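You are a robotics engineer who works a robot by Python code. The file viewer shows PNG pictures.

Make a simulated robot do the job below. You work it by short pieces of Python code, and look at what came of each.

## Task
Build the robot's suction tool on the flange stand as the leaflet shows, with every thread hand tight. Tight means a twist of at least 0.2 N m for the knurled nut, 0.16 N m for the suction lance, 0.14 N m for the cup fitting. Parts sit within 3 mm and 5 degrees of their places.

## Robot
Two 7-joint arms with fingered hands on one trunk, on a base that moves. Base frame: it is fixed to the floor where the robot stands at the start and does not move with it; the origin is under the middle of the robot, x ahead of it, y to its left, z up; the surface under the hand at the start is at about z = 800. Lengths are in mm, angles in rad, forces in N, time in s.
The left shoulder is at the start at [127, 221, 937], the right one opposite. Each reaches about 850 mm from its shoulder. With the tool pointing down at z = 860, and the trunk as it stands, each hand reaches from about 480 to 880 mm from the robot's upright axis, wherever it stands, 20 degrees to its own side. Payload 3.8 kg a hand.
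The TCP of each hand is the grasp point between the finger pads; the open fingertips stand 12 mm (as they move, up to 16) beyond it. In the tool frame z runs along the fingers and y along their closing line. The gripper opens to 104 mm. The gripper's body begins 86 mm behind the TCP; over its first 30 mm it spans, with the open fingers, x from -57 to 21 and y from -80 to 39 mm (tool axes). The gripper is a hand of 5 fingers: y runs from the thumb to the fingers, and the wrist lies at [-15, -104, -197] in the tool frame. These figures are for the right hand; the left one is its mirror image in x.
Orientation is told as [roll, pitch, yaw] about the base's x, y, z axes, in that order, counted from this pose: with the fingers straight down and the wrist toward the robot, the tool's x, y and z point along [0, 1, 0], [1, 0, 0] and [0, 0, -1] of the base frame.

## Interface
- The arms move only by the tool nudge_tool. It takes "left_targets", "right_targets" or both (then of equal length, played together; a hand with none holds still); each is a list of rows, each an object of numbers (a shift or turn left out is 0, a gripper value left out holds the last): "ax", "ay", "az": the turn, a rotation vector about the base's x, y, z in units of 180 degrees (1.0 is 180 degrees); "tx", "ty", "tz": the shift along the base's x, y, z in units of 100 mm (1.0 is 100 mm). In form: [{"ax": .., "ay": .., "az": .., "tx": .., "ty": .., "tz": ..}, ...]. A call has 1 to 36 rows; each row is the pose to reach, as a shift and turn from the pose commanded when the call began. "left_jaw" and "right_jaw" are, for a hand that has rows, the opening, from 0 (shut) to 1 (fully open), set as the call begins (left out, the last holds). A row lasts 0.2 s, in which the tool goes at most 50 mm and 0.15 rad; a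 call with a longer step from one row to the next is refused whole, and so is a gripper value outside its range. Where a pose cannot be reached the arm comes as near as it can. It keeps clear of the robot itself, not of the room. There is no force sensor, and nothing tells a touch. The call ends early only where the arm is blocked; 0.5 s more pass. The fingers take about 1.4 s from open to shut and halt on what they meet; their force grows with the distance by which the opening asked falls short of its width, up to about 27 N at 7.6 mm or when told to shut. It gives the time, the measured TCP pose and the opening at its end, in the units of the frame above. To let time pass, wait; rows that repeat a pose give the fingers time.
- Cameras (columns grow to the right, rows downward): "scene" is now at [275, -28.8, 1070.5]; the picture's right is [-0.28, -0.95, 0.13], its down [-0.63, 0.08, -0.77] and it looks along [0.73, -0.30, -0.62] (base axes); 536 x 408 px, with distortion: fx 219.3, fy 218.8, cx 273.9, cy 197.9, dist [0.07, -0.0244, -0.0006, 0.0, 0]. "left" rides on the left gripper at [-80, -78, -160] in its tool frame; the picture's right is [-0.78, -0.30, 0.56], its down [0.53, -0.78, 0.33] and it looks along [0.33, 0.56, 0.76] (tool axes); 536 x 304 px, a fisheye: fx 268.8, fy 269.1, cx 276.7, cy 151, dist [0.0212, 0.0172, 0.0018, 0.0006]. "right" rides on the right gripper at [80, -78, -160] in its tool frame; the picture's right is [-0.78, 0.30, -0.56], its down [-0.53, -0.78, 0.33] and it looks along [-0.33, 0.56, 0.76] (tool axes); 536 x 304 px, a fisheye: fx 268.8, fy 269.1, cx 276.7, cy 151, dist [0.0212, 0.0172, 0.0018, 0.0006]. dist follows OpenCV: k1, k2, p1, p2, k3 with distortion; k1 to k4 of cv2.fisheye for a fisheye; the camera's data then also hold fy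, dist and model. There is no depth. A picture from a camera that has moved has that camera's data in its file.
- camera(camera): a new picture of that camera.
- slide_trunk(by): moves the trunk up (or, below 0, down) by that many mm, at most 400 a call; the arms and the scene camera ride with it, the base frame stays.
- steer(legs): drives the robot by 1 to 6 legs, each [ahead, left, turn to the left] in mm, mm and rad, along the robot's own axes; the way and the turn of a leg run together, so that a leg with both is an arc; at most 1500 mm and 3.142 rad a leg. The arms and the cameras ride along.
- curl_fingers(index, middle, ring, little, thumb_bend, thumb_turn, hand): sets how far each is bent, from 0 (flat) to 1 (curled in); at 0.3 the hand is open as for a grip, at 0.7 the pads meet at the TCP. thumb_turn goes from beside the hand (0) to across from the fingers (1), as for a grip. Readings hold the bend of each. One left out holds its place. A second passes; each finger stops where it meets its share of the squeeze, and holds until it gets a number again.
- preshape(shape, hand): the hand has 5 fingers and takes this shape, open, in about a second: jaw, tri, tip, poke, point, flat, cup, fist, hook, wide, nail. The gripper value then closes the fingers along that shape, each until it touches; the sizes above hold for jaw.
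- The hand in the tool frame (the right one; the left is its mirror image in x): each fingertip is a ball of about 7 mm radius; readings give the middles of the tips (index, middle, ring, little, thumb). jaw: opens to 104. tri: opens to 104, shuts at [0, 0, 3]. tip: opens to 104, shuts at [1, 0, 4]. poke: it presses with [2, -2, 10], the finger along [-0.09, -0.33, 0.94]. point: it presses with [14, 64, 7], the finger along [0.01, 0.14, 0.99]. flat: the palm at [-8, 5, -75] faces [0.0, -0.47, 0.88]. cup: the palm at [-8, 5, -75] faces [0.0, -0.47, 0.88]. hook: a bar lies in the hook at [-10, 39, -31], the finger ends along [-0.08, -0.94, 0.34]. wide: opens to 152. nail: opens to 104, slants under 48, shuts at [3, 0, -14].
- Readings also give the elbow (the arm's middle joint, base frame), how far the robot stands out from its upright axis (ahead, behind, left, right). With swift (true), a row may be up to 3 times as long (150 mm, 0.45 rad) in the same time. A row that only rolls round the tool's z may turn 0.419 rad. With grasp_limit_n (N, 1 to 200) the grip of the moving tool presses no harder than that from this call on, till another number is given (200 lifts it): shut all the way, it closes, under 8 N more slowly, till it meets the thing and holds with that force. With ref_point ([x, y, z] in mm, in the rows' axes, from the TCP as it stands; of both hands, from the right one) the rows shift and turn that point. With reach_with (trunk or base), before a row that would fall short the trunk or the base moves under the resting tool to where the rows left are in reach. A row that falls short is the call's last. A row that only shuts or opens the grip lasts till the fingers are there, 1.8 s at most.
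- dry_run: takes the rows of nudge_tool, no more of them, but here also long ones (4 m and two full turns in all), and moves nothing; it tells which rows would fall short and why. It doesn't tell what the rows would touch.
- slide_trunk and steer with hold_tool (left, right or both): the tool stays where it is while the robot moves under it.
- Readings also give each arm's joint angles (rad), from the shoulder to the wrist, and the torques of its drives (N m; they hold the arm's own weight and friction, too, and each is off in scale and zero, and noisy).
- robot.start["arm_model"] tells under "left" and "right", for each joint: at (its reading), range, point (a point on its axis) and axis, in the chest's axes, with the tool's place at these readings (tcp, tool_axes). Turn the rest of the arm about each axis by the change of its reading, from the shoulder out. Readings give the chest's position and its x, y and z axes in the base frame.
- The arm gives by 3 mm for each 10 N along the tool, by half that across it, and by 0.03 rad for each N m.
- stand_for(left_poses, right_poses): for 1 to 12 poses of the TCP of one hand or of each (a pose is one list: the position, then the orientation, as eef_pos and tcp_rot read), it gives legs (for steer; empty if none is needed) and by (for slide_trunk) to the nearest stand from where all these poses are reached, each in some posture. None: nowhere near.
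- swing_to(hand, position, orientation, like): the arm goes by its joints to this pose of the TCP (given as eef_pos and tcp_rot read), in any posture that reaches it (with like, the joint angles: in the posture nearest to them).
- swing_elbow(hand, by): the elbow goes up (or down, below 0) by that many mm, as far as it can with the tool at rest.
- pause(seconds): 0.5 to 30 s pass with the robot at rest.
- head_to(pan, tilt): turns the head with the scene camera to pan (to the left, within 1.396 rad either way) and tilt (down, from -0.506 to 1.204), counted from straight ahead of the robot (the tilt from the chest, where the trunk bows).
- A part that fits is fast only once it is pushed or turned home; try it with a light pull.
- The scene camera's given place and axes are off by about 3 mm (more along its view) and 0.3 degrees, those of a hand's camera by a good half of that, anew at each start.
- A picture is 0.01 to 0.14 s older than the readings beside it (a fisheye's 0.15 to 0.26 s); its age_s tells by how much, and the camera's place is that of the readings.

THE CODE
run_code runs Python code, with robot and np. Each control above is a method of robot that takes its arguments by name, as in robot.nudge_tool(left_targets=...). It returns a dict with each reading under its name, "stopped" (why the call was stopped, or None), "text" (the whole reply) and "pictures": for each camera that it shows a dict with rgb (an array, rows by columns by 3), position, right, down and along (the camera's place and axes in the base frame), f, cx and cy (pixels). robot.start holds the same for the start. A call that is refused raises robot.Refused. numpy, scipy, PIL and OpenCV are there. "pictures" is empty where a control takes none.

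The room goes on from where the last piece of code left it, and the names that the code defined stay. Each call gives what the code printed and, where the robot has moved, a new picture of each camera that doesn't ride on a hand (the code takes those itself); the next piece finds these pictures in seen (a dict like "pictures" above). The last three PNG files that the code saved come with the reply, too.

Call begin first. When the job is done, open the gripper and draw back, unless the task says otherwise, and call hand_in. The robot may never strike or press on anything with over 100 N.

Request:
begin()

```text
The code runs in /workdir/runs/start0.
clock: 0.0
left_eef_pos: [520.9, -0.5, 1140.0]
left_tcp_rot: [-0.001, 0.004, 0.0]
left_grip_width: 103.6
left_shape: jaw
left_bend: [0.3, 0.3, 0.3, 0.3, 0.3, 0.97]
left_fingertips: [[-5.6, 58.1, 2.6], [10.8, 58.4, 3.8], [28.0, 60.4, -0.2], [43.9, 56.9, -18.8], [0.0, -59.3, 2.3]]
left_joint angles: [2.637, 0.199, -1.103, 1.251, 1.408, -2.011, 1.016]
left_joint torques: [10.73, 1.1, 4.73, -2.04, -0.59, 0.36, -0.01]
left_elbow: [353.5, 254.1, 1119.4]
right_eef_pos: [430.4, -383.7, 1084.5]
right_tcp_rot: [0.0, -0.001, 0.002]
right_grip_width: 103.6
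right_shape: jaw
right_bend: [0.3, 0.3, 0.3, 0.3, 0.3, 0.97]
right_fingertips: [[6.5, 58.2, 2.3], [-11.3, 59.7, 4.0], [-28.5, 59.3, -0.3], [-42.9, 56.8, -18.7], [0.2, -59.6, 2.3]]
right_joint angles: [0.927, 2.025, 0.312, 1.787, 2.042, -1.609, 0.332]
right_joint torques: [2.41, 6.63, 6.15, -4.33, -0.11, 0.48, 0.01]
right_elbow: [87.6, -481.9, 1068.8]
trunk travel left (down, up): [-50.0, 406.0]
robot x, y, heading: [-2.0, 0.6, -0.001]
stands out: [598.0, 316.0, 331.0, 554.0]
chest position: [90.4, -0.4, 953.6]
chest axes: [[0.9097, 0.0, -0.4153], [0.0, 1.0, 0.0001], [0.4153, -0.0001, 0.9097]]
head pan, tilt: [-0.312, 0.265]
at 0 s; pictures: scene
```

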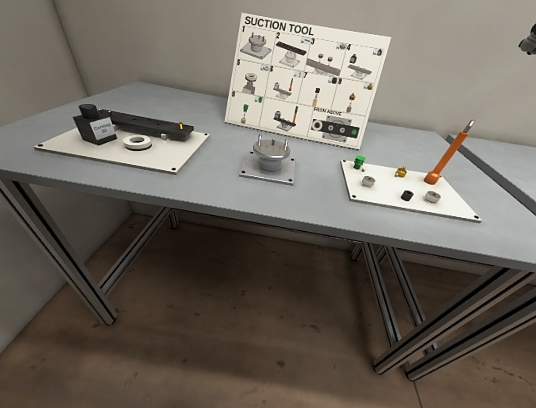

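```python
import numpy as np, cv2, json
from PIL import Image
s=robot.start
print({k:v for k,v in s.items() if k not in('pictures','text')})
def save(p,name,scale=2,box=None):
    im=Image.fromarray(p['rgb'])
    if box: im=im.crop(box)
    im=im.resize((int(im.width*scale),int(im.height*scale)),Image.LANCZOS); im.save(name)
P={}
for c in ['scene','left','right']:
    r=robot.camera(camera=c)
    P[c]=r['pictures'][c]
    print(c,{k:v for k,v in P[c].items() if k!='rgb'})
    save(P[c],c+'.png',2.5)
```

```text
{'stopped': None, 'clock': 0.0, 'left_eef_pos': [520.9, -0.5, 1140.0], 'left_tcp_rot': [-0.001, 0.004, 0.0], 'left_grip_width': 103.6, 'left_shape': 'jaw', 'left_bend': [0.3, 0.3, 0.3, 0.3, 0.3, 0.97], 'left_fingertips': [[-5.6, 58.1, 2.6], [10.8, 58.4, 3.8], [28.0, 60.4, -0.2], [43.9, 56.9, -18.8], [0.0, -59.3, 2.3]], 'left_joint angles': [2.637, 0.199, -1.103, 1.251, 1.408, -2.011, 1.016], 'left_joint torques': [10.73, 1.1, 4.73, -2.04, -0.59, 0.36, -0.01], 'left_elbow': [353.5, 254.1, 1119.4], 'right_eef_pos': [430.4, -383.7, 1084.5], 'right_tcp_rot': [0.0, -0.001, 0.002], 'right_grip_width': 103.6, 'right_shape': 'jaw', 'right_bend': [0.3, 0.3, 0.3, 0.3, 0.3, 0.97], 'right_fingertips': [[6.5, 58.2, 2.3], [-11.3, 59.7, 4.0], [-28.5, 59.3, -0.3], [-42.9, 56.8, -18.7], [0.2, -59.6, 2.3]], 'right_joint angles': [0.927, 2.025, 0.312, 1.787, 2.042, -1.609, 0.332], 'right_joint torques': [2.41, 6.63, 6.15, -4.33, -0.11, 0.48, 0.01], 'right_elbow': [87.6, -481.9, 1068.8], 'trunk travel left (down, up)': [-50.0, 406.0], 'robot x, y, heading': [-2.0, 0.6, -0.001], 'stands out': [598.0, 316.0, 331.0, 554.0], 'chest position': [90.4, -0.4, 953.6], 'chest axes': [[0.9097, 0.0, -0.4153], [0.0, 1.0, 0.0001], [0.4153, -0.0001, 0.9097]], 'head pan, tilt': [-0.312, 0.265], 'arm_model':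 {'left': {'at': [2.63754, 0.19914, -1.10322, 1.25227, 1.40778, -2.0101, 1.01543], 'range': [[-1.15192, 2.96706], [-0.40143, 2.56563], [-2.56563, 2.56563], [0.03491, 2.51327], [-2.86234, 2.86234], [-2.00713, 2.00713], [-3.00197, 3.00197]], 'point': [[39.6, 152.2, 0.1], [39.6, 221.2, 0.1], [81.1, 238.5, 75.3], [168.6, 253.1, 261.8], [169.5, 186.1, 347.8], [137.0, 14.6, 486.6], [185.3, 14.6, 460.4]], 'axis': [[0.0, -1.0, 0.0001], [-0.8758, 0.0001, 0.4827], [-0.4731, -0.198, -0.8585], [0.8249, -0.4418, -0.3527], [0.1457, 0.769, -0.6224], [-0.4051, -0.5276, -0.7467], [-0.8789, -0.0003, 0.4771]], 'slides': [False, False, False, False, False, False, False], 'tcp': [313.8, -0.4, 350.5], 'tool_axes': [[-0.0005, 1.0, -0.0003], [0.9099, 0.0006, 0.4148], [0.4148, 0.0, -0.9099]]}, 'right': {'at': [0.92747, 2.02493, 0.31294, 1.78739, 2.04116, -1.60972, 0.33179], 'range': [[-1.15192, 2.96706], [-0.40143, 2.56563], [-2.56563, 2.56563], [0.03491, 2.51327], [-2.86234, 2.86234], [-2.00713, 2.00713], [-3.00197, 3.00197]], 'point': [[39.6, -152.0, 0.2], [39.6, -221.0, 0.2], [8.8, -299.7, 23.2], [-52.6, -479.4, 104.4], [-16.9, -470.4, 207.0], [76.0, -397.9, 396.4], [124.4, -397.9, 370.2]], 'axis': [[0.0, -1.0, 0.0001], [-0.5997, 0.0, -0.8003], [-0.3511, -0.8986, 0.2632], [-0.8688, 0.4175, 0.2662], [0.4164, 0.325, 0.8491], [0.155, -0.9456, 0.286], [0.879, -0.0002, -0.4768]], 'slides': [False, False, False, False, False, False, False], 'tcp': [252.9, -382.9, 260.3], 'tool_axes': [[0.0003, 1.0, 0.0003], [0.9098, -0.0004, 0.4151], [0.4151, 0.0001, -0.9098]]}}}
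scene {'position': array([ 275. ,  -28.8, 1070.5]), 'right': array([-0.2794, -0.9517,  0.1275]), 'down': array([-0.6276,  0.0806, -0.7743]), 'along': array([ 0.7266, -0.2963, -0.6198]), 'f': 219.3, 'cx': 273.9, 'cy': 197.9, 'fy': 218.8, 'dist': array([ 0.07  , -0.0244, -0.0006,  0.    ,  0.    ]), 'model': 'radial', 'age_s': 0.097}
left {'position': array([ 444.7,  -81.1, 1301.7]), 'right': array([-0.2954, -0.7767, -0.5564]), 'down': array([-0.7775,  0.5338, -0.3325]), 'along': array([ 0.5553,  0.3343, -0.7615]), 'f': 268.8, 'cx': 276.7, 'cy': 151.0, 'fy': 269.1, 'dist': array([0.0212, 0.0172, 0.0018, 0.0006]), 'model': 'fisheye', 'age_s': 0.21}
right {'position': array([ 350.6, -302.4, 1244.8]), 'right': array([ 0.2948, -0.7759,  0.5577]), 'down': array([-0.7771, -0.5343, -0.3326]), 'along': array([ 0.556 , -0.3353, -0.7606]), 'f': 268.8, 'cx': 276.7, 'cy': 151.0, 'fy': 269.1, 'dist': array([0.0212, 0.0172, 0.0018, 0.0006]), 'model': 'fisheye', 'age_s': 0.195}
at 0 s; pictures: scene.png, left.png, right.png
```

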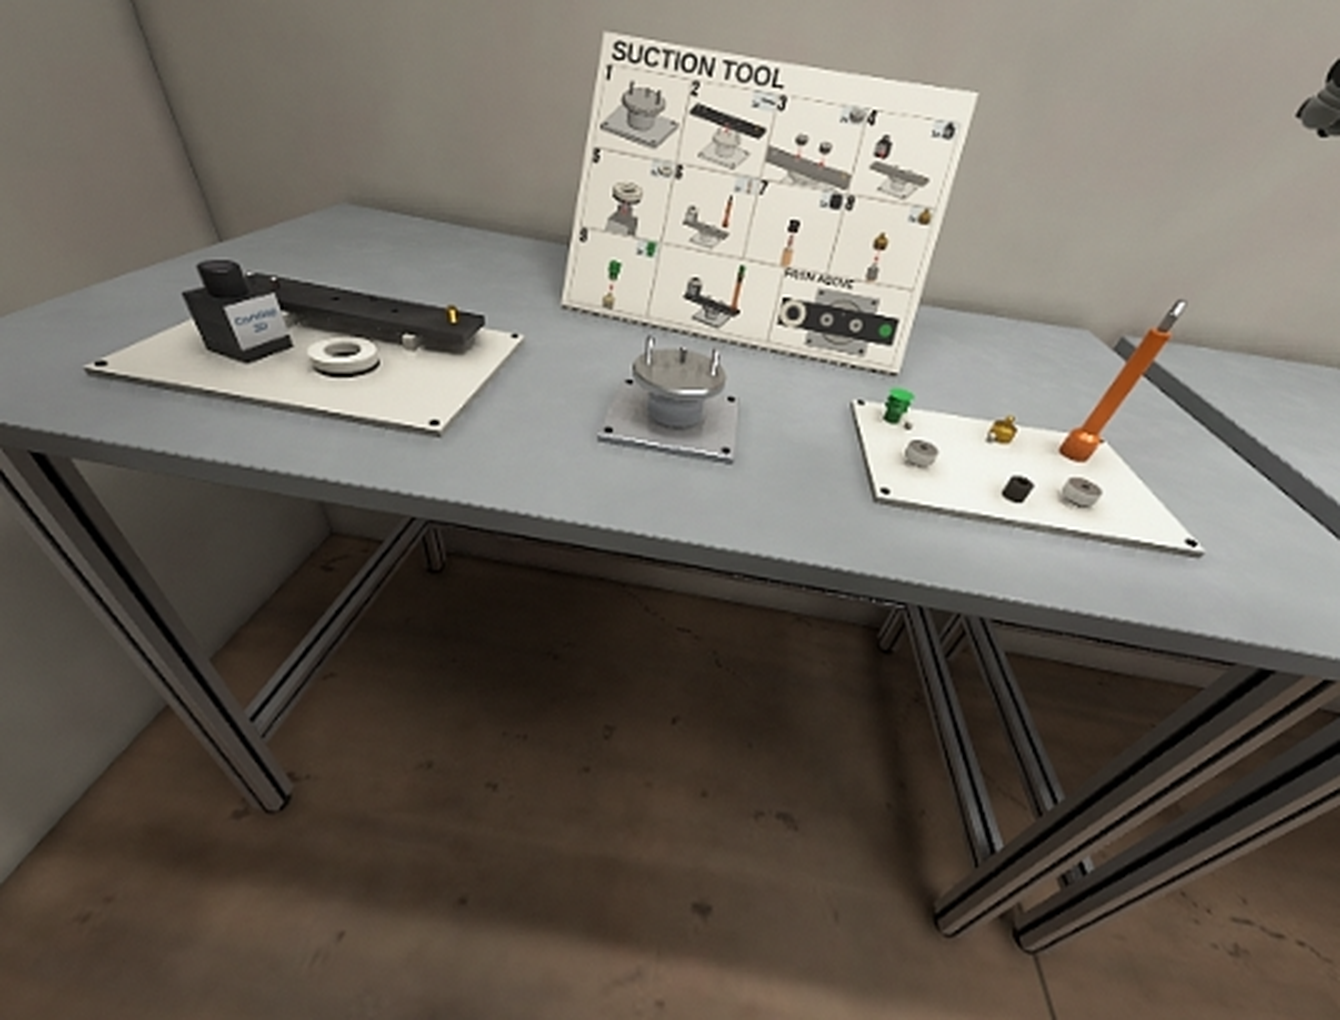

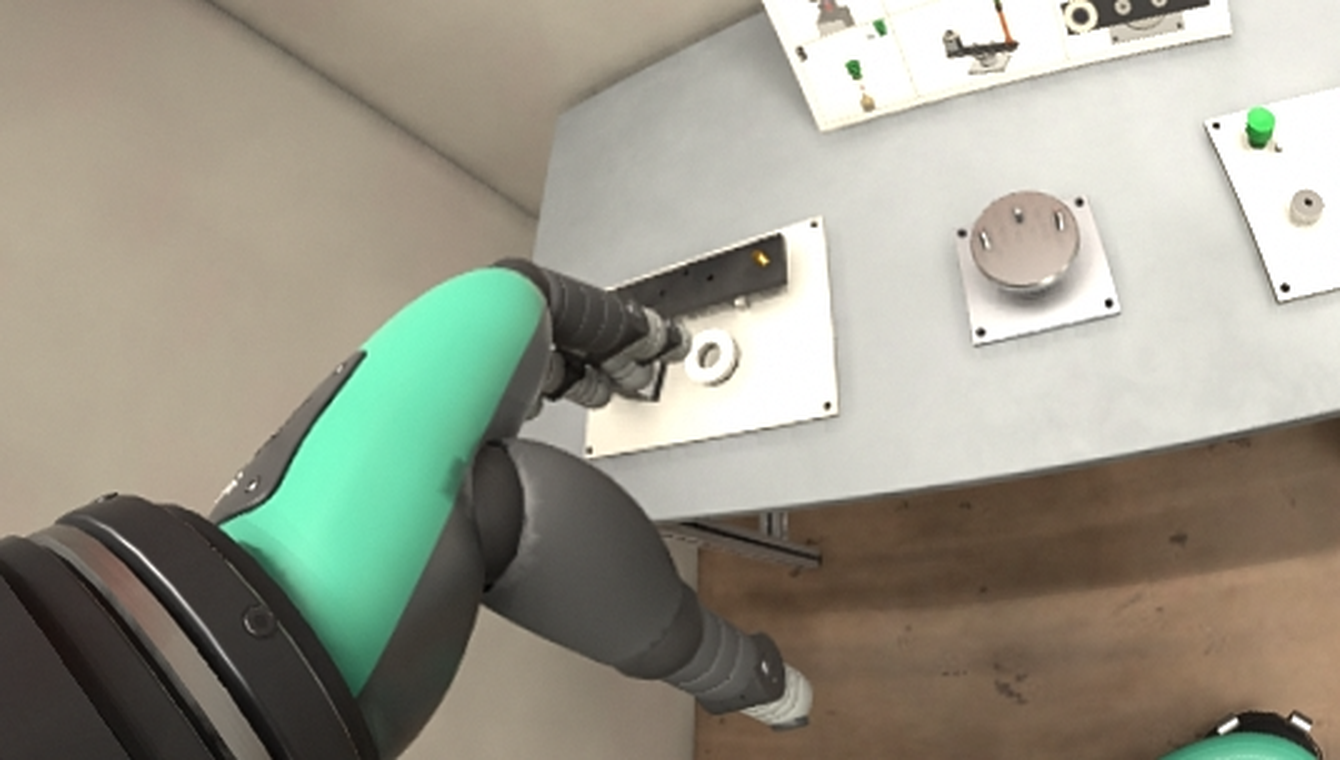

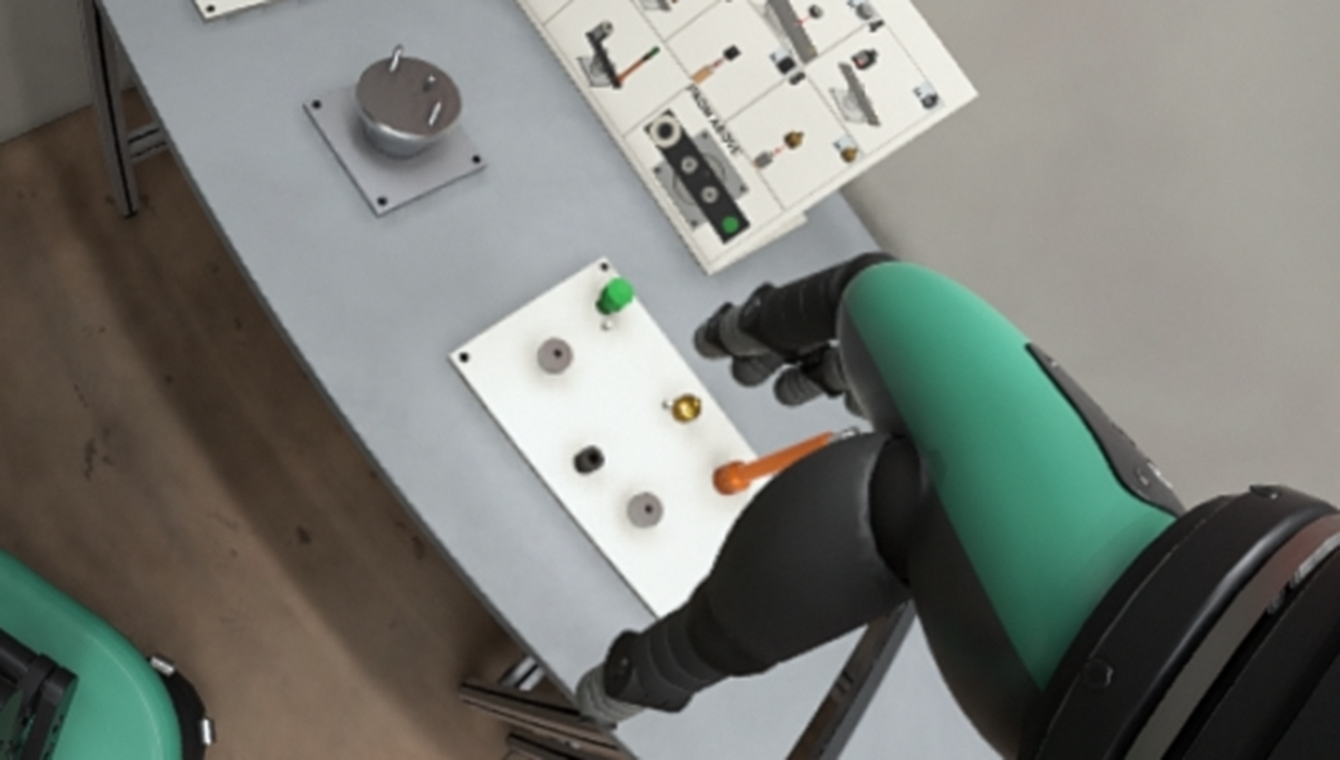

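```python
from scipy.spatial.transform import Rotation as Rot
from scipy.optimize import least_squares
np.set_printoptions(precision=2,suppress=True,linewidth=160)
R0=np.array([[0,1,0],[1,0,0],[0,0,-1.]]).T
def Rtool(rpy): return Rot.from_euler('xyz',rpy).as_matrix()@R0
def rpy_of(R): return Rot.from_matrix(R@R0.T).as_euler('xyz')
def Kof(p): return np.array([[p['f'],0,p['cx']],[0,p['fy'],p['cy']],[0,0,1.]])
def Rc(p):
    M=np.array([p['right'],p['down'],p['along']]).T
    u,s,vt=np.linalg.svd(M); return u@vt
def ray(p,uv):
    pt=np.array([[uv]],float)
    if p['model']=='fisheye': n=cv2.fisheye.undistortPoints(pt,Kof(p),np.array(p['dist'],float))[0,0]
    else: n=cv2.undistortPoints(pt,Kof(p),np.array(p['dist'],float))[0,0]
    d=Rc(p)@np.array([n[0],n[1],1]); return d/np.linalg.norm(d)
def proj(p,X):
    X=np.atleast_2d(np.array(X,float)); Y=(X-p['position'])@Rc(p)
    if p['model']=='fisheye':
        r=np.hypot(Y[:,0],Y[:,1])+1e-12; th=np.arctan2(r,Y[:,2]); k=p['dist']
        td=th*(1+k[0]*th**2+k[1]*th**4+k[2]*th**6+k[3]*th**8)
        uv=np.stack([p['f']*td*Y[:,0]/r+p['cx'],p['fy']*td*Y[:,1]/r+p['cy']],1)
    else:
        uv=cv2.projectPoints(Y,np.zeros(3),np.zeros(3),Kof(p),np.array(p['dist'],float))[0][:,0]
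    return uv if len(uv)>1 else uv[0]
def onz(p,uv,z):
    d=ray(p,uv); return p['position']+d*(z-p['position'][2])/d[2]
def tri(obs):
    A=np.zeros((3,3));b=np.zeros(3)
    for p,uv in obs:
        d=ray(p,uv);M=np.eye(3)-np.outer(d,d);A+=M;b+=M@p['position']
    X=np.linalg.solve(A,b)
    return X,[float(np.round(np.linalg.norm(proj(p,X)-uv),2)) for p,uv in obs]
def u(x,y,s=2.5,ox=0,oy=0): return ((x+.5)/s-.5+ox,(y+.5)/s-.5+oy)
S,L,Rr=P['scene'],P['left'],P['right']
for n,o in {'stand FL':[(S,u(608,430)),(L,u(980,332)),(Rr,u(316,104))],
 'stand FR':[(S,u(726,450)),(L,u(1108,303)),(Rr,u(382,201))],
 'stand BR':[(S,u(731,399)),(L,u(1079,202)),(Rr,u(476,159))],
 'trayR FL':[(S,u(884,491)),(L,u(1285,288)),(Rr,u(463,357))],
 'trayR BL':[(S,u(860,402)),(L,u(1216,125)),(Rr,u(604,266))],
 'trayL FR':[(S,u(434,422)),(L,u(827,405)),(Rr,u(210,9))],
 'trayL FL':[(S,u(101,363)),(L,u(589,450))],
 'trayL BR':[(S,u(514,336)),(L,u(814,224))],
 'leaf BR':[(S,u(901,374)),(L,u(1232,36)),(Rr,u(709,273))],
 'leaf BL':[(S,u(561,307)),(L,u(822,130))],
 'leaf TR':[(S,u(978,94)),(Rr,u(976,94))],
 'studL':[(S,u(651,338)),(L,u(983,233)),(Rr,u(399,47))],
 'studR':[(S,u(717,350)),(L,u(1059,212)),(Rr,u(439,103))],
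 'pin':[(S,u(683,349)),(L,u(1018,211)),(Rr,u(433,78))],
 'green':[(S,u(900,393)),(L,u(1260,120)),(Rr,u(618,292))],
 'nut1':[(S,u(922,445)),(L,u(1308,202)),(Rr,u(557,353))],
 'nut2':[(S,u(1085,485)),(Rr,u(648,509))],
 'black':[(S,u(1020,480)),(Rr,u(594,458))],
 'brass':[(S,u(1010,416)),(Rr,u(696,405))],
 'lance':[(S,u(1183,300)),(Rr,u(858,430))],
 'barstud':[(S,u(451,307)),(L,u(758,255))],
 'ring':[(S,u(343,350)),(L,u(710,355))],
}.items(): print(n,*tri(o))
```

```text
stand FL [ 680.88 -109.87  809.05] [1.02, 0.72, 0.76]
stand FR [ 640.86 -206.21  808.91] [1.2, 0.88, 0.76]
stand BR [ 727.51 -242.29  809.4 ] [1.14, 0.81, 0.74]
trayR FL [ 570.11 -324.01  807.82] [1.24, 1.06, 1.1]
trayR BL [ 712.18 -383.16  809.53] [1.21, 0.89, 0.91]
trayL FR [700.38  28.35 809.82] [0.69, 0.63, 0.59]
trayL FL [802.24 271.22 810.53] [1.36, 0.69]
trayL BR [873.05 -42.43 808.34] [0.67, 0.7]
leaf BR [ 776.59 -473.51  808.58] [2.3, 1.29, 1.76]
leaf BL [ 982.   -104.55  799.72] [0.61, 0.69]
leaf TR [ 897.75 -536.08 1068.11] [1.51, 1.68]
studL [ 711.98 -149.76  880.  ] [1.13, 0.4, 0.93]
studR [ 690.99 -203.36  878.4 ] [0.96, 0.53, 0.67]
pin [ 718.59 -182.67  866.97] [0.89, 0.24, 0.88]
green [ 677.4  -397.55  837.51] [0.99, 1.21, 0.81]
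nut1 [ 606.62 -379.95  825.04] [0.86, 0.88, 0.72]
nut2 [ 534.81 -491.86  824.98] [1.13, 1.15]
black [ 549.22 -438.43  823.64] [0.67, 0.72]
brass [ 630.52 -494.75  834.04] [0.29, 0.34]
lance [ 597.67 -555.1   959.89] [1.77, 1.99]
barstud [848.07  13.34 847.41] [0.43, 0.4]
ring [804.91 103.29 822.15] [0.55, 0.42]
at 0 s; pictures: none, as the robot has not moved
```

```python
last={k:v for k,v in robot.start.items()}
CMD={h:[np.array(last[h+'_eef_pos']),Rtool(last[h+'_tcp_rot'])] for h in('left','right')}
def upd(r):
    global last
    last={**last,**{k:v for k,v in r.items() if k!='pictures'}}
    return r
def meas(h): return np.array(last[h+'_eef_pos']),Rtool(last[h+'_tcp_rot'])
def sync(h): CMD[h]=list(meas(h))
def row(h,p,R):
    p0,Ra=CMD[h]; t=(np.array(p)-p0)/100; a=Rot.from_matrix(R@Ra.T).as_rotvec()/np.pi
    return dict(tx=float(t[0]),ty=float(t[1]),tz=float(t[2]),ax=float(a[0]),ay=float(a[1]),az=float(a[2]))
def path(p0,Ra,p1,Rb,step=30,astep=0.12,n=None):
    rv=Rot.from_matrix(Rb@Ra.T).as_rotvec()
    if n is None: n=max(1,int(np.ceil(max(np.linalg.norm(np.array(p1)-p0)/step,np.linalg.norm(rv)/astep)-1e-9)))
    return [(p0+(np.array(p1)-p0)*k/n,Rot.from_rotvec(rv*k/n).as_matrix()@Ra) for k in range(1,n+1)]
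def state(h):
    p,R=meas(h); pc,Rcm=CMD[h]
    return f"{h} pos {p} rpy {np.round(np.degrees(last[h+'_tcp_rot']),1)} err {p-pc} rot {np.degrees(Rot.from_matrix(R@Rcm.T).as_rotvec())} w {last[h+'_grip_width']} t {last['clock']}"
def play(h,poses,jaw=None,lim=None,quiet=False,**kw):
    r=None
    for i in range(0,len(poses),36):
        ch=poses[i:i+36]
        a={h+'_targets':[row(h,p,R) for p,R in ch]}
        if jaw is not None: a[h+'_jaw']=float(jaw)
        if lim is not None: a['grasp_limit_n']=lim
        r=upd(robot.nudge_tool(**a,**kw))
        CMD[h]=[np.array(ch[-1][0],float),ch[-1][1]]
        if r['stopped']:
            print('STOPPED',r['stopped']); print(state(h)); sync(h); break
    if not quiet: print(state(h))
    return r
def move(h,p=None,R=None,d=None,step=30,astep=0.12,n=None,**kw):
    p0,Ra=CMD[h]
    if p is None: p=p0.copy()
    if d is not None: p=np.array(p)+np.array(d)
    if R is None: R=Ra
    return play(h,path(p0,Ra,np.array(p,float),R,step,astep,n),**kw)
def dry(h,poses):
    r=robot.dry_run(**{h+'_targets':[row(h,p,R) for p,R in poses]}); return r['text']
def cam(c):
    r=upd(robot.camera(camera=c)); return r['pictures'][c]
CP={'right':np.array([80,-78,-160.]),'left':np.array([-80,-78,-160.])}
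CR={}
for h in('left','right'):
    p,R=meas(h); CR[h]=R.T@Rc(P[h]); CP[h]=R.T@(P[h]['position']-p); print(CR[h],CP[h])
def Rz(a): return Rot.from_euler('z',a,degrees=True).as_matrix()
def Rd(r,p,y): return Rtool(np.radians([r,p,y]))
def fakecam(h,p,R):
    q=dict(P[h]); M=R@CR[h]; q.update(position=p+R@CP[h],right=M[:,0],down=M[:,1],along=M[:,2]); return q
def campose(h,target,R,uv,dist):
    q=fakecam(h,np.zeros(3),R); d=ray(q,uv); return np.array(target)-d*dist-R@CP[h]
LC=np.array([940,-320,934.]); ln=np.array([-0.77,0.43,0.47])
for R in [Rd(0,-25,-15),Rd(-20,-35,-25),Rd(0,-30,-25)]:
    p=campose('right',LC,R,(170,150),340); q=fakecam('right',p,R)
    tips=[p+R@np.array(t) for t in last['right_fingertips']]
    print(p,q['position'],ray(q,(170,150)),q['right'],[round((t-LC)@ln) for t in tips]); print(dry('right',[(p,R)]))
```

```text
[[-0.78  0.53  0.34]
 [-0.29 -0.78  0.56]
 [ 0.56  0.34  0.76]] [ -80.76  -76.85 -161.31]
[[-0.78 -0.53 -0.34]
 [ 0.29 -0.78  0.55]
 [-0.56  0.33  0.76]] [  81.46  -79.48 -160.38]
[ 808.2  -365.71 1046.78] [ 694.24 -250.84 1158.54] [ 0.72 -0.2  -0.66] [-0.17 -0.76  0.63] [101, 95, 95, 108, 167]
every row is in reach
right fingertips at the last pose, as now bent (base frame): [[860.0, -373.0, 1069.0], [857.0, -390.0, 1068.0], [851.0, -406.0, 1072.0], [838.0, -418.0, 1088.0], [756.0, -351.0, 1020.0]]
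[ 800.75 -279.23 1039.48] [ 733.42 -102.85 1094.52] [ 0.61 -0.64 -0.47] [-0.42 -0.4   0.82] [145, 147, 155, 175, 199]
right hand would fall short: row 1 (row 1: joint 2 at its end (1 is at the shoulder); short by 34.0 mm and 0.07 rad; another posture of the arm reaches the last pose; with reach_with the robot looks for a place from which the rows are in reach)
right fingertips at the last pose, as now bent (base frame): [[847.0, -296.0, 1069.0], [838.0, -310.0, 1073.0], [827.0, -321.0, 1081.0], [810.0, -321.0, 1099.0], [756.0, -259.0, 1004.0]]
[ 793.76 -338.16 1036.28] [ 693.13 -201.36 1135.44] [ 0.73 -0.35 -0.59] [-0.35 -0.69  0.63] [121, 117, 120, 136, 182]
every row is in reach
right fingertips at the last pose, as now bent (base frame): [[842.0, -354.0, 1063.0], [836.0, -370.0, 1062.0], [827.0, -385.0, 1066.0], [810.0, -393.0, 1081.0], [747.0, -316.0, 1005.0]]
at 0 s; pictures: scene
```

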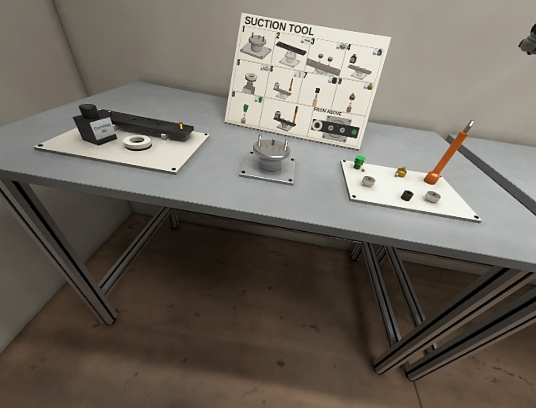

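```python
R=Rd(0,-30,-25); p=campose('right',LC,R,(170,150),330)
move('right',p,R)
def rect(p,O,ex,ey,W,H,s=3,name=None):
    xs,ys=np.meshgrid((np.arange(int(W*s))+.5)/s,(np.arange(int(H*s))+.5)/s)
    X=np.array(O)+xs.reshape(-1,1)*np.array(ex)+ys.reshape(-1,1)*np.array(ey)
    uv=proj(p,X).astype(np.float32).reshape(xs.shape+(2,))
    im=cv2.remap(p['rgb'],uv[...,0],uv[...,1],cv2.INTER_CUBIC)
    if name: Image.fromarray(im).save(name)
    return im
a1=cam('right'); save(a1,'a.png',2.5)
lex=np.array([-206,-369,0.]); lex/=np.linalg.norm(lex); ley=-np.array([122,-68,262.]); ley/=np.linalg.norm(ley)
LO=LC-lex*220-ley*160
_=rect(a1,LO,lex,ley,440,320,3,'b.png')
```

```text
right pos [ 798.  -338.3 1031. ] rpy [  0.3 -29.7 -25. ] err [-3.02  3.35  0.64] rot [0.41 0.16 0.13] w 103.7 t 3.2
at 3 s; pictures: scene, a.png, b.png
```

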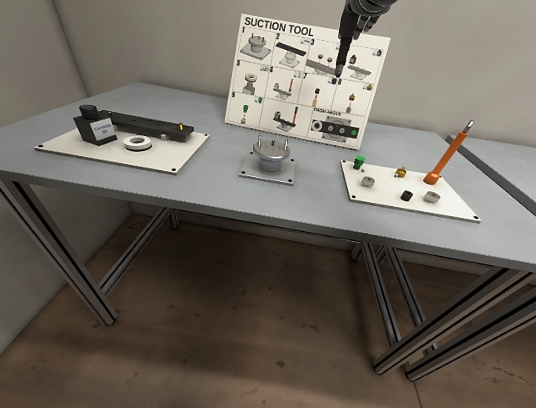

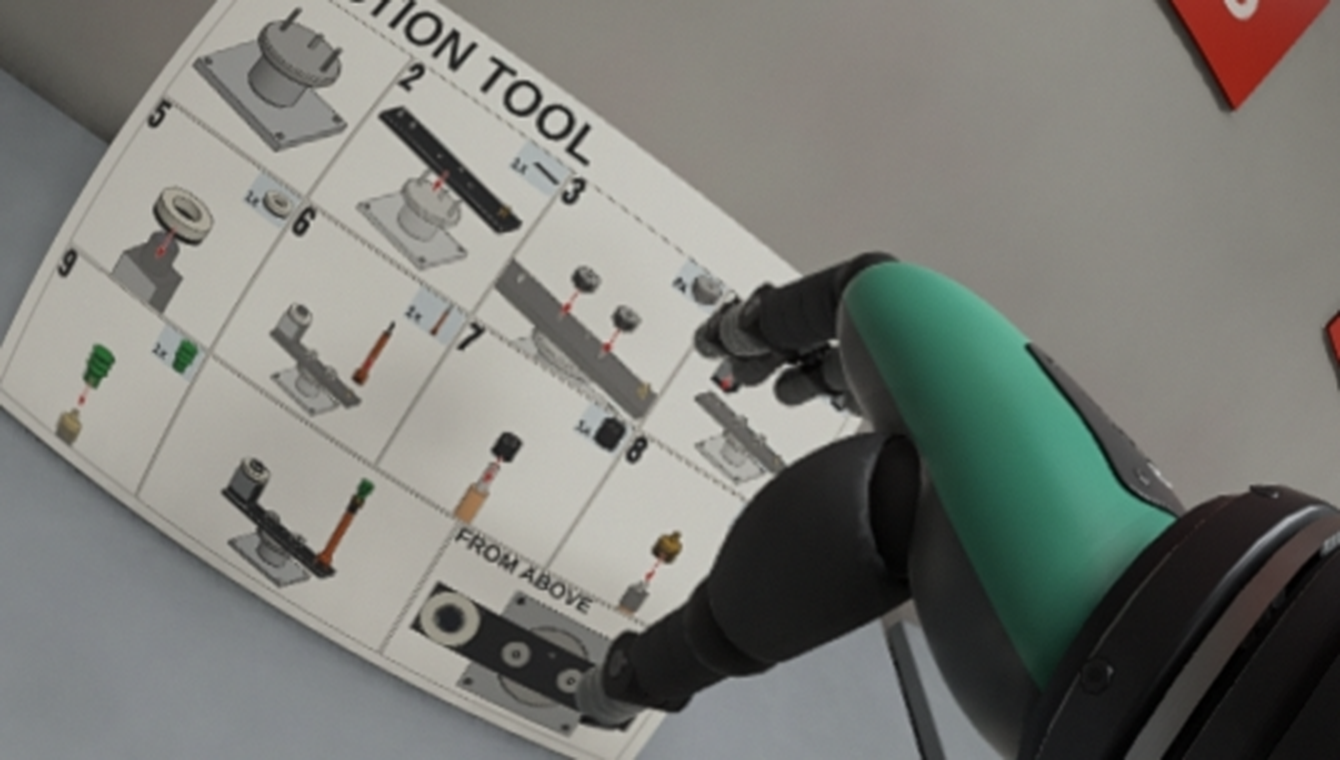

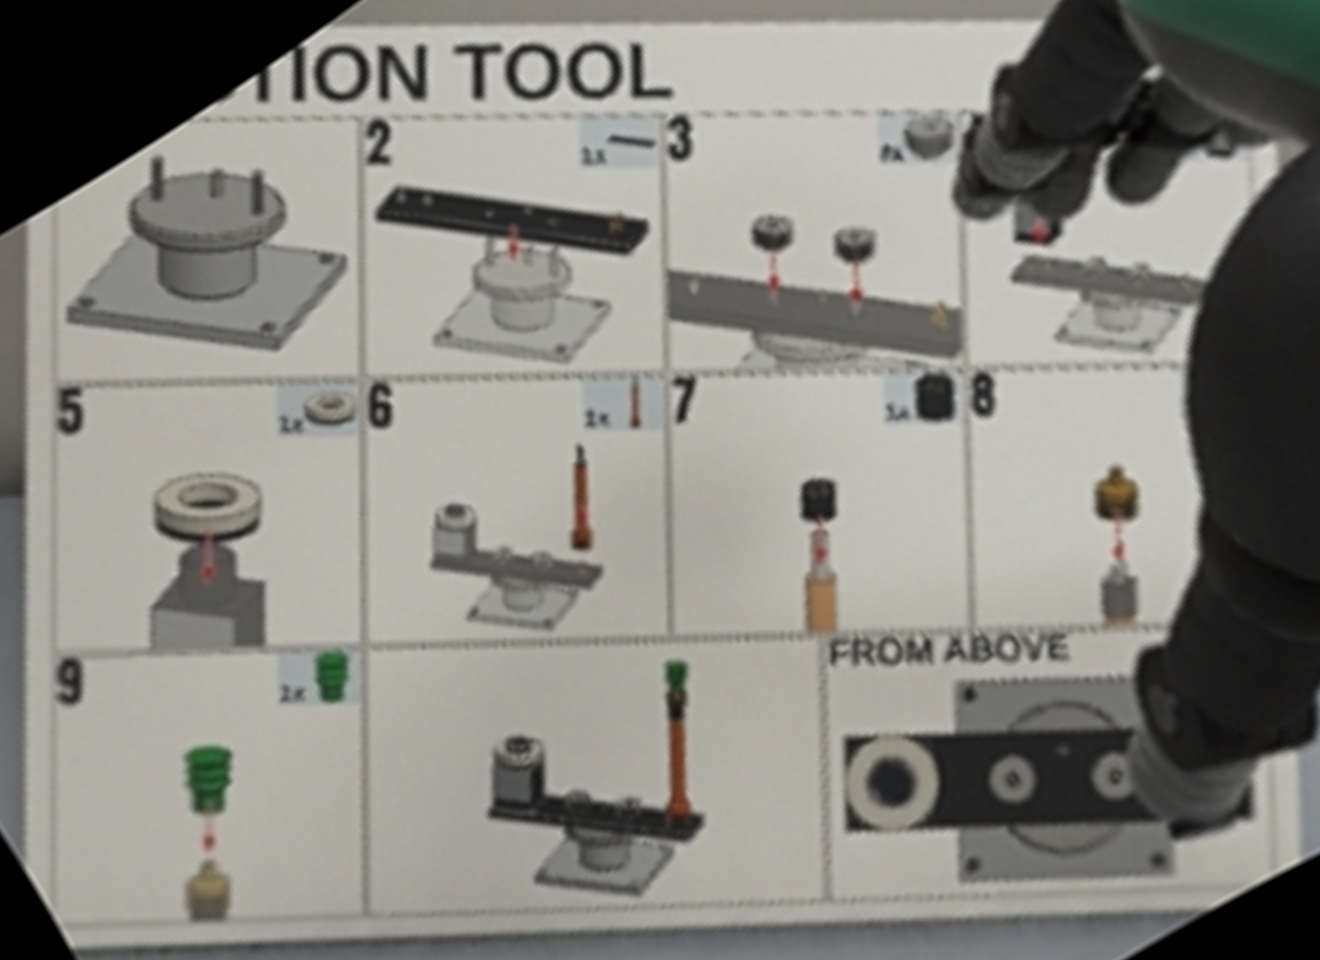

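```python
R=Rd(0,-30,-25)
out=[]
for nm,off,dist in [('a',(130,-35),250),('b',(-70,-30),250),('c',(0,80),265)]:
    T=LC+lex*off[0]+ley*off[1]
    p=campose('right',T,R,(150,150),dist)
    tips=[p+R@np.array(t) for t in last['right_fingertips']]
    print(p,[round((t-LC)@ln) for t in tips],min(t[2] for t in tips))
    print(dry('right',[(p,R)])[:200])
```

```text
[ 809.2  -507.76 1021.4 ] [29, 25, 28, 44, 91] 989.6082392715196
every row is in reach
right fingertips at the last pose, as now bent (base frame): [[857.0, -524.0, 1048.0], [851.0, -540.0, 1048.0], [842.0, -554.0, 1051.0], [826.0, -563.0, 1066.0], [762.0, -486.0, 
[ 904.63 -331.99 1016.99] [29, 26, 28, 44, 91] 985.196039064888
right hand would fall short: row 1 (row 1: joint 2 at its end (1 is at the shoulder); short by 62.0 mm and 0.0 rad; no clear posture reaches the last pose from here; it does with the base 100.0 mm ahe
[ 814.36 -363.68  929.26] [44, 40, 43, 59, 105] 897.4677755133207
every row is in reach
right fingertips at the last pose, as now bent (base frame): [[862.0, -380.0, 956.0], [856.0, -396.0, 955.0], [847.0, -410.0, 959.0], [831.0, -419.0, 974.0], [767.0, -342.0, 898.
at 3 s; pictures: scene
```

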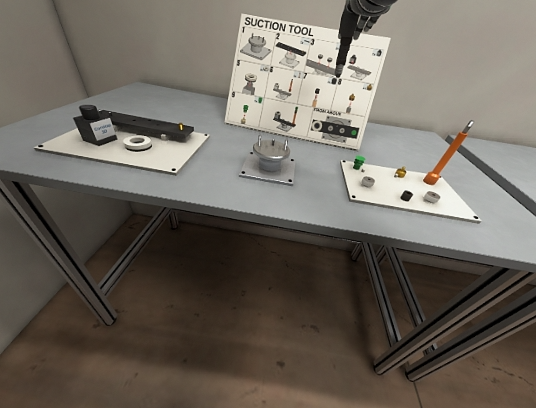

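```python
for nm,off,dist in [('a',(140,-30),275),('c',(40,70),280)]:
    T=LC+lex*off[0]+ley*off[1]
    p=campose('right',T,R,(150,150),dist)
    move('right',p,R); robot.pause(seconds=0.5)
    q=cam('right')
    rect(q,T-lex*130-ley*100,lex,ley,260,200,5,nm+'.png')
```

```text
right pos [ 783.5 -507.3 1031.9] rpy [  0.3 -29.7 -25. ] err [-0.52  0.99 -0.65] rot [0.41 0.16 0.13] w 103.7 t 5.1
right pos [ 788.4 -397.   948.5] rpy [  0.2 -29.9 -25. ] err [ 0.37 -0.34  1.08] rot [0.24 0.05 0.13] w 103.7 t 7.5
at 8 s; pictures: scene, a.png, c.png
```

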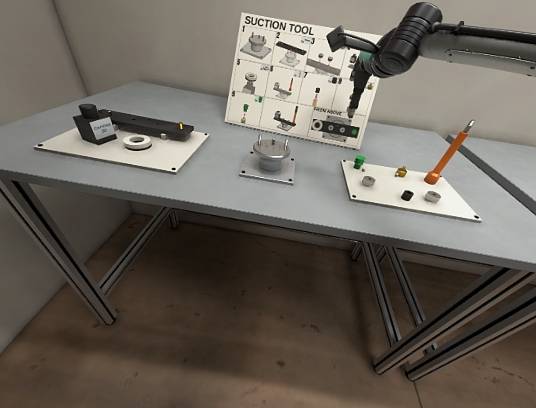

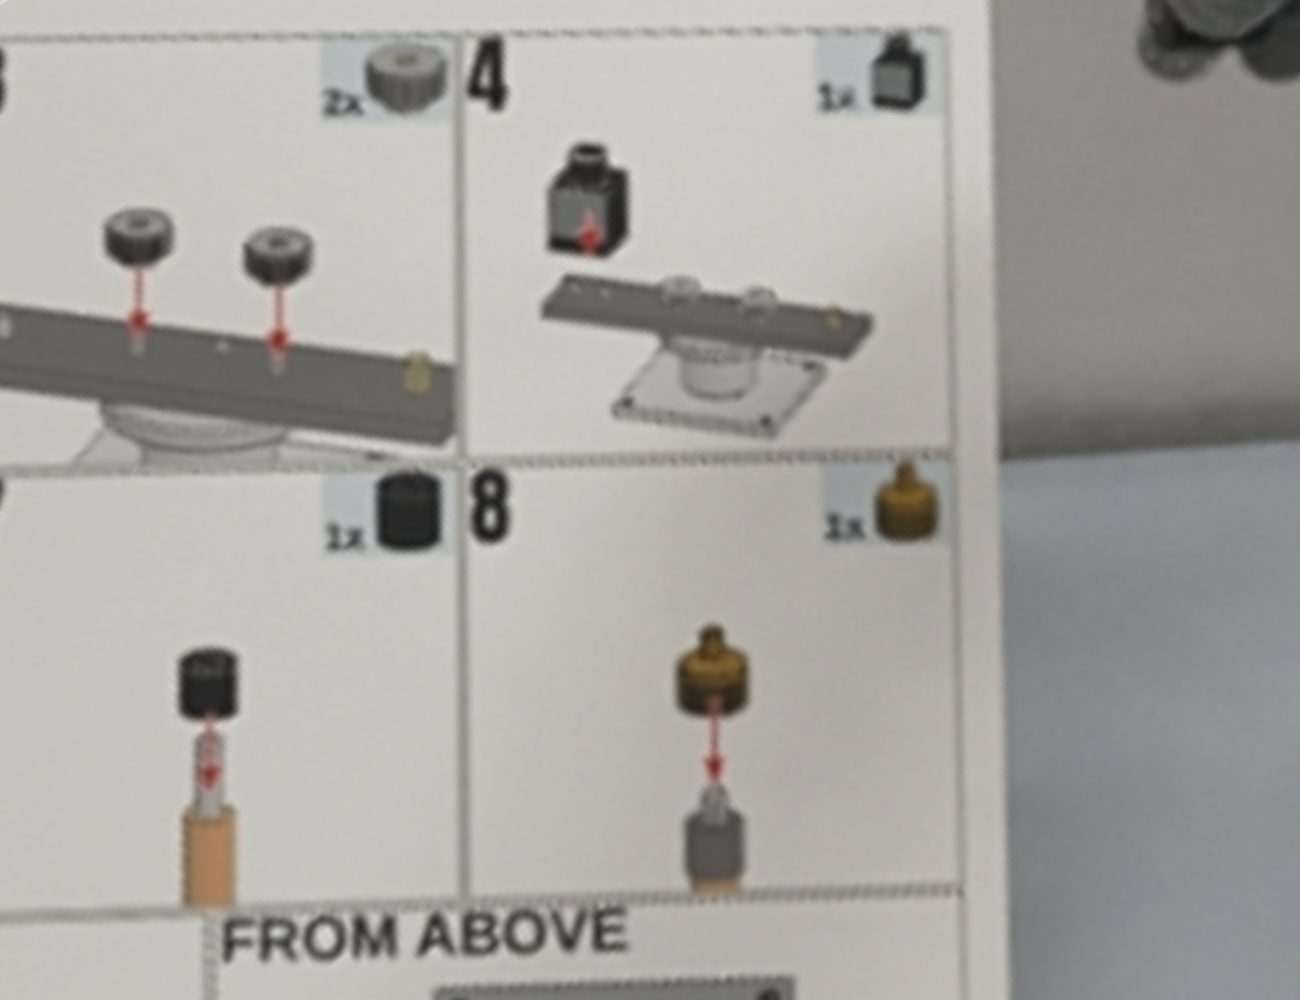

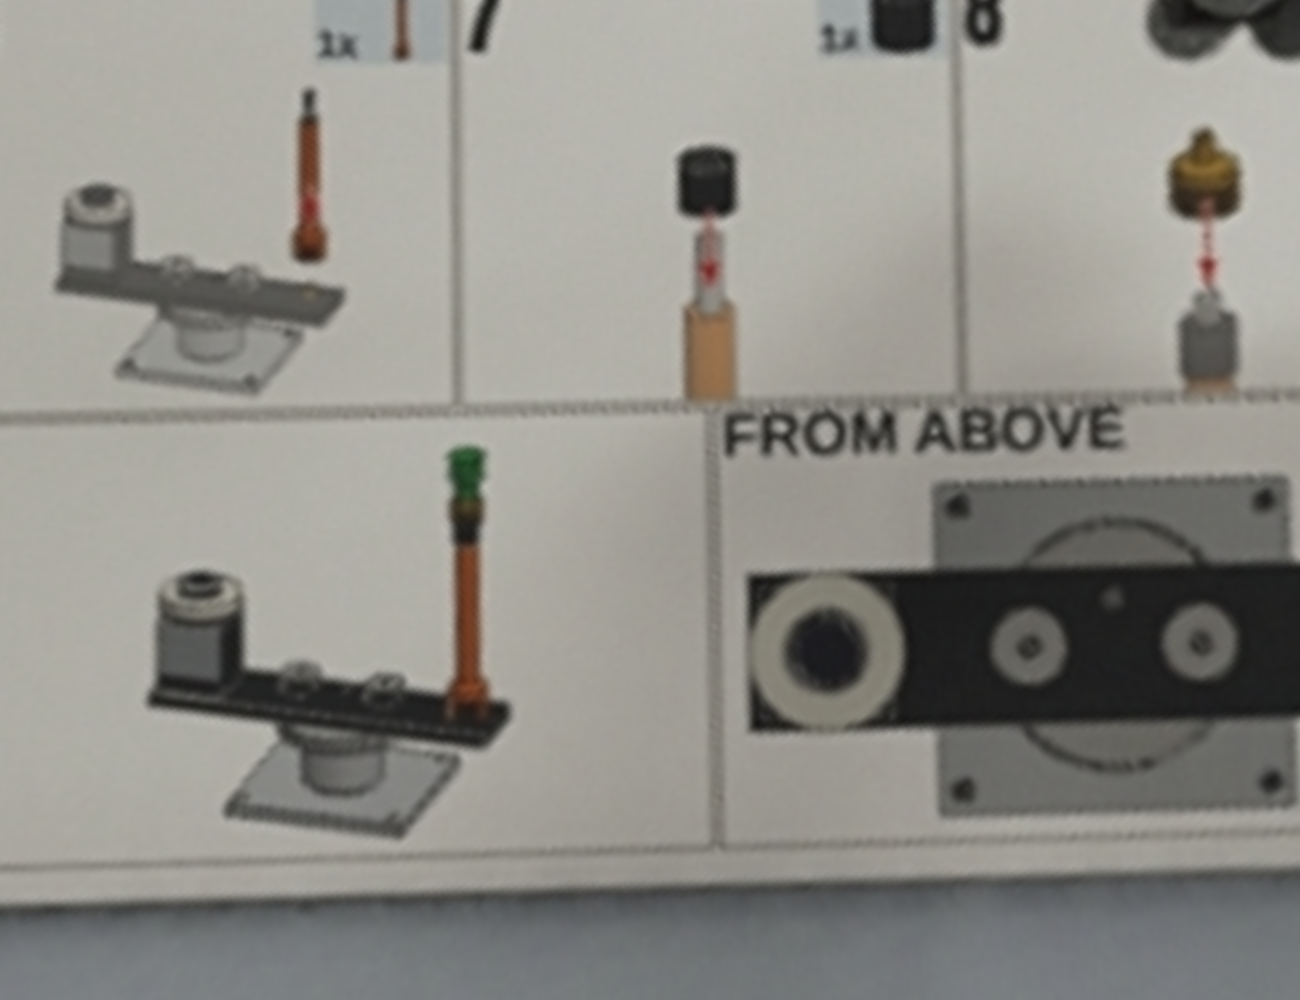

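```python
move('right',[740,-370,1080],R); move('right',[600,-330,1110],Rd(0,0,-15))
AM=robot.start['arm_model']
def fk_chest(h,q,all=False):
    m=AM[h]; Rm=np.eye(3); t=np.zeros(3); pts=[]
    for i in range(7):
        ax=np.array(m['axis'][i]);ax/=np.linalg.norm(ax);pt=np.array(m['point'][i])
        pts.append(Rm@pt+t)
        Ri=Rot.from_rotvec(ax*(q[i]-m['at'][i])).as_matrix()
        t=Rm@(pt-Ri@pt)+t; Rm=Rm@Ri
    out=(Rm@np.array(m['tcp'])+t, Rm@np.array(m['tool_axes']).T)
    return out+(pts,) if all else out
def chest(): return np.array(last['chest position']),np.array(last['chest axes']).T
cp,cR=chest()
for h in('left','right'):
    p,Rr_=fk_chest(h,last[h+'_joint angles']); print(cp+cR@p,meas(h)[0],np.degrees(rpy_of(cR@Rr_)))
print(last['text'])
```

```text
right pos [ 740.3 -370.  1078.3] rpy [  0.2 -29.9 -25. ] err [ 0.3  0.  -1.7] rot [0.24 0.05 0.13] w 103.7 t 9.6
right pos [ 597.9 -329.9 1110.8] rpy [  0.    0.4 -15.1] err [-2.1  0.1  0.8] rot [ 0.1   0.39 -0.07] w 103.7 t 11.2
[ 521.57   -0.57 1141.53] [ 523.1   -0.6 1140.2] [0.04 0.09 0.04]
[ 597.98 -329.72 1112.63] [ 597.9 -329.9 1110.8] [  0.07   0.22 -15.18]
clock: 11.2
left_eef_pos: [523.1, -0.6, 1140.2]
left_tcp_rot: [-0.001, 0.004, 0.0]
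left_grip_width: 103.6
left_shape: jaw
left_bend: [0.3, 0.3, 0.3, 0.3, 0.3, 0.97]
left_fingertips: [[-5.6, 58.1, 2.6], [10.8, 58.4, 3.8], [28.0, 60.4, -0.2], [43.9, 56.9, -18.8], [0.0, -59.3, 2.3]]
left_joint angles: [2.637, 0.199, -1.103, 1.253, 1.408, -2.011, 1.016]
left_joint torques: [10.68, 1.75, 4.94, -2.36, -0.63, 0.35, -0.05]
left_elbow: [353.5, 254.1, 1119.4]
right_eef_pos: [597.9, -329.9, 1110.8]
right_tcp_rot: [0.0, 0.007, -0.263]
right_grip_width: 103.7
right_shape: jaw
right_bend: [0.3, 0.3, 0.3, 0.3, 0.3, 0.97]
right_fingertips: [[6.5, 58.2, 2.3], [-11.3, 59.7, 4.0], [-28.5, 59.3, -0.3], [-42.9, 56.8, -18.7], [0.2, -59.6, 2.3]]
right_joint angles: [-0.058, 2.323, 1.107, 1.285, 1.754, -1.609, 0.604]
right_joint torques: [6.93, 5.04, 6.4, -4.23, -0.3, 0.38, -0.09]
right_elbow: [242.8, -417.8, 1123.5]
right joints allow a turn about the tool's z of: [0.873, -1.396]
trunk travel left (down, up): [-50.0, 406.0]
robot x, y, heading: [-2.0, 0.6, -0.001]
stands out: [671.0, 316.0, 331.0, 489.0]
chest position: [90.7, -0.1, 953.4]
chest axes: [[0.9096, 0.0, -0.4155], [0.0, 1.0, 0.0001], [0.4155, -0.0001, 0.9096]]
head pan, tilt: [-0.312, 0.265]
at 11 s; pictures: scene
```

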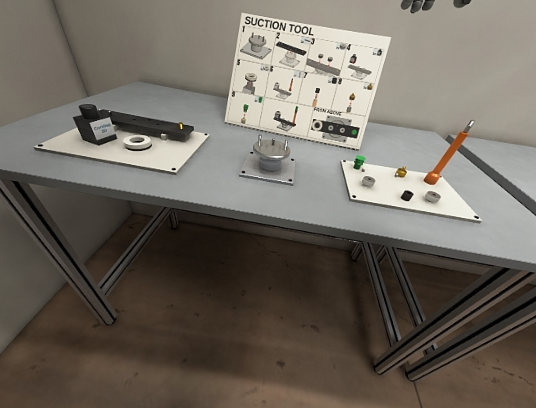

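```python
r=upd(robot.slide_trunk(by=100)); sync('left'); sync('right')
for k in ['chest position','chest axes','trunk travel left (down, up)','left_eef_pos','right_eef_pos','stands out']: print(k,last[k])
def ik(h,p,R,q0,ch=None,w=0.3):
    cp,cR=ch or chest(); pt=cR.T@(np.array(p)-cp); Rt=cR.T@R
    rg=np.array(AM[h]['range']); q0=np.clip(q0,rg[:,0]+.021,rg[:,1]-.021)
    def f(q):
        a,b=fk_chest(h,q); return np.r_[a-pt,300*Rot.from_matrix(b@Rt.T).as_rotvec(),w*(q-q0)]
    s=least_squares(f,q0,bounds=(rg[:,0]+.02,rg[:,1]-.02),max_nfev=40)
    return s.x,np.linalg.norm(s.fun[:6])
def yawrange(h,p,ch=None,y0=0):
    q,e=ik(h,p,Rd(0,0,y0),np.array(robot.start['right_joint angles']) if h=='right' else np.array(last['left_joint angles']),ch)
    if e>2: return None
    out=[]
    for sg in(-1,1):
        qq=q; y=y0
        while abs(y)<200:
            q2,e=ik(h,p,Rd(0,0,y+sg*15),qq,ch)
            if e>2: break
            qq=q2;y+=sg*15
        out.append(y)
    return out
import time
t=time.time()
for x in(520,600,680):
    print(x,[(y,z,yawrange('right',[x,y,z])) for y in(0,-130,-300) for z in(880,1040)])
print(time.time()-t)
```

```text
chest position [44.1, -1.5, 1069.8]
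chest axes [[0.9688, 0.0001, -0.248], [0.0, 1.0, 0.0003], [0.248, -0.0002, 0.9688]]
trunk travel left (down, up) [-150.0, 306.0]
left_eef_pos [525.0, 0.2, 1238.4]
right_eef_pos [601.3, -328.9, 1208.5]
stands out [674.0, 316.0, 315.0, 465.0]
520 [(0, 880, None), (0, 1040, None), (-130, 880, [-45, 135]), (-130, 1040, [-45, 120]), (-300, 880, [-135, 195]), (-300, 1040, [-105, 135])]
600 [(0, 880, None), (0, 1040, None), (-130, 880, [-30, 90]), (-130, 1040, [-15, 90]), (-300, 880, [-105, 120]), (-300, 1040, [-75, 105])]
680 [(0, 880, None), (0, 1040, None), (-130, 880, [0, 45]), (-130, 1040, None), (-300, 880, [-60, 60]), (-300, 1040, [-45, 60])]
27.137019634246826
at 13 s; pictures: scene
```

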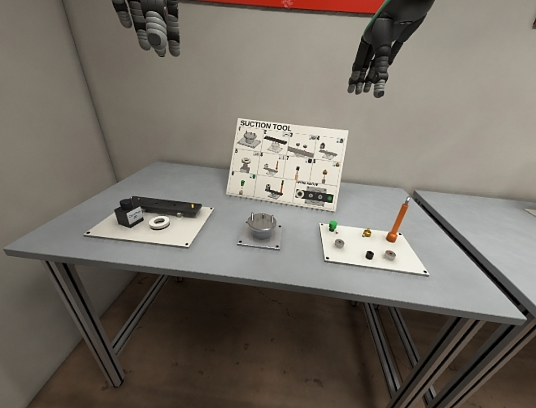

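```python
def rodr(ax,a):
    K=np.array([[0,-ax[2],ax[1]],[ax[2],0,-ax[0]],[-ax[1],ax[0],0]]); return np.eye(3)+np.sin(a)*K+(1-np.cos(a))*K@K
AX={h:np.array(AM[h]['axis'])/np.linalg.norm(AM[h]['axis'],axis=1)[:,None] for h in('left','right')}
PT={h:np.array(AM[h]['point']) for h in('left','right')}
def fkJ(h,q):
    m=AM[h]; Rm=np.eye(3); t=np.zeros(3); pts=[];axs=[]
    for i in range(7):
        pts.append(Rm@PT[h][i]+t); axs.append(Rm@AX[h][i])
        Ri=rodr(AX[h][i],q[i]-m['at'][i]); t=Rm@(PT[h][i]-Ri@PT[h][i])+t; Rm=Rm@Ri
    p=Rm@np.array(m['tcp'])+t; pts=np.array(pts);axs=np.array(axs)
    return p,Rm@np.array(m['tool_axes']).T,np.vstack([np.cross(axs,p-pts).T,300*axs.T]),pts
def ik(h,p,R,q0,ch=None,it=60):
    cp,cR=ch or chest(); pt=cR.T@(np.array(p)-cp); Rt=cR.T@R
    rg=np.array(AM[h]['range']); lo,hi=rg[:,0]+.03,rg[:,1]-.03; q=np.clip(q0,lo,hi)
    for k in range(it):
        a,b,J,_=fkJ(h,q); e=np.r_[pt-a,300*cv2.Rodrigues(Rt@b.T)[0][:,0]]
        if np.linalg.norm(e)<.5: break
        Jm=J.copy()
        for _ in range(3):
            dq=Jm.T@np.linalg.solve(Jm@Jm.T+100*np.eye(6),e)
            bad=((q<=lo)&(dq<0))|((q>=hi)&(dq>0))
            if not bad.any(): break
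            Jm[:,bad]=0
        q=np.clip(q+dq*min(1,.3/(abs(dq).max()+1e-9)),lo,hi)
    return q,np.linalg.norm(e)
QN={'left':np.array([1.6,0.6,-0.9,1.3,1.2,-1.2,0.6]),'right':np.array([1.6,0.6,-0.9,1.3,1.2,-1.2,0.6])}
for h in QN:
    cp,cR=chest(); a,b,J,pts=fkJ(h,last['left_joint angles']); print(h,cp+cR@a,np.degrees(rpy_of(cR@b)))
def yawrange(h,p,ch=None,y0=0):
    q,e=ik(h,p,Rd(0,0,y0),QN[h],ch)
    if e>2: return None
    out=[]
    for sg in(-1,1):
        qq=q; y=y0
        while abs(y)<200:
            q2,e=ik(h,p,Rd(0,0,y+sg*15),qq,ch,25)
            if e>2: break
            qq=q2;y+=sg*15
        out.append(y)
    return out
t=time.time()
for x in(480,540,600,660):
    print(x,[(y,z,yawrange('right',[x,y,z])) for y in(100,0,-130,-300) for z in(880,1040)])
print(time.time()-t)
```

```text
left [ 525.43   -1.12 1240.01] [0.05 0.28 0.12]
right [ 525.49   -1.7  1239.97] [-0.03  0.29 -0.11]
480 [(100, 880, [-90, 180]), (100, 1040, [-75, 150]), (0, 880, [-120, 210]), (0, 1040, [-105, 165]), (-130, 880, [-120, 210]), (-130, 1040, [-135, 165]), (-300, 880, [-120, 195]), (-300, 1040, [-120, 135])]
540 [(100, 880, [-75, 150]), (100, 1040, [-60, 120]), (0, 880, [-120, 180]), (0, 1040, [-90, 150]), (-130, 880, [-120, 210]), (-130, 1040, [-120, 150]), (-300, 880, [-135, 180]), (-300, 1040, [-120, 120])]
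600 [(100, 880, [-45, 105]), (100, 1040, [-45, 90]), (0, 880, [-90, 135]), (0, 1040, [-75, 120]), (-130, 880, [-135, 150]), (-130, 1040, [-105, 120]), (-300, 880, [-150, 135]), (-300, 1040, [-105, 105])]
660 [(100, 880, [-30, 75]), (100, 1040, [-15, 60]), (0, 880, [-60, 90]), (0, 1040, [-60, 75]), (-130, 880, [-105, 105]), (-130, 1040, [-90, 90]), (-300, 880, [-120, 90]), (-300, 1040, [-105, 75])]
2.879678726196289
at 13 s; pictures: none, as the robot has not moved
```

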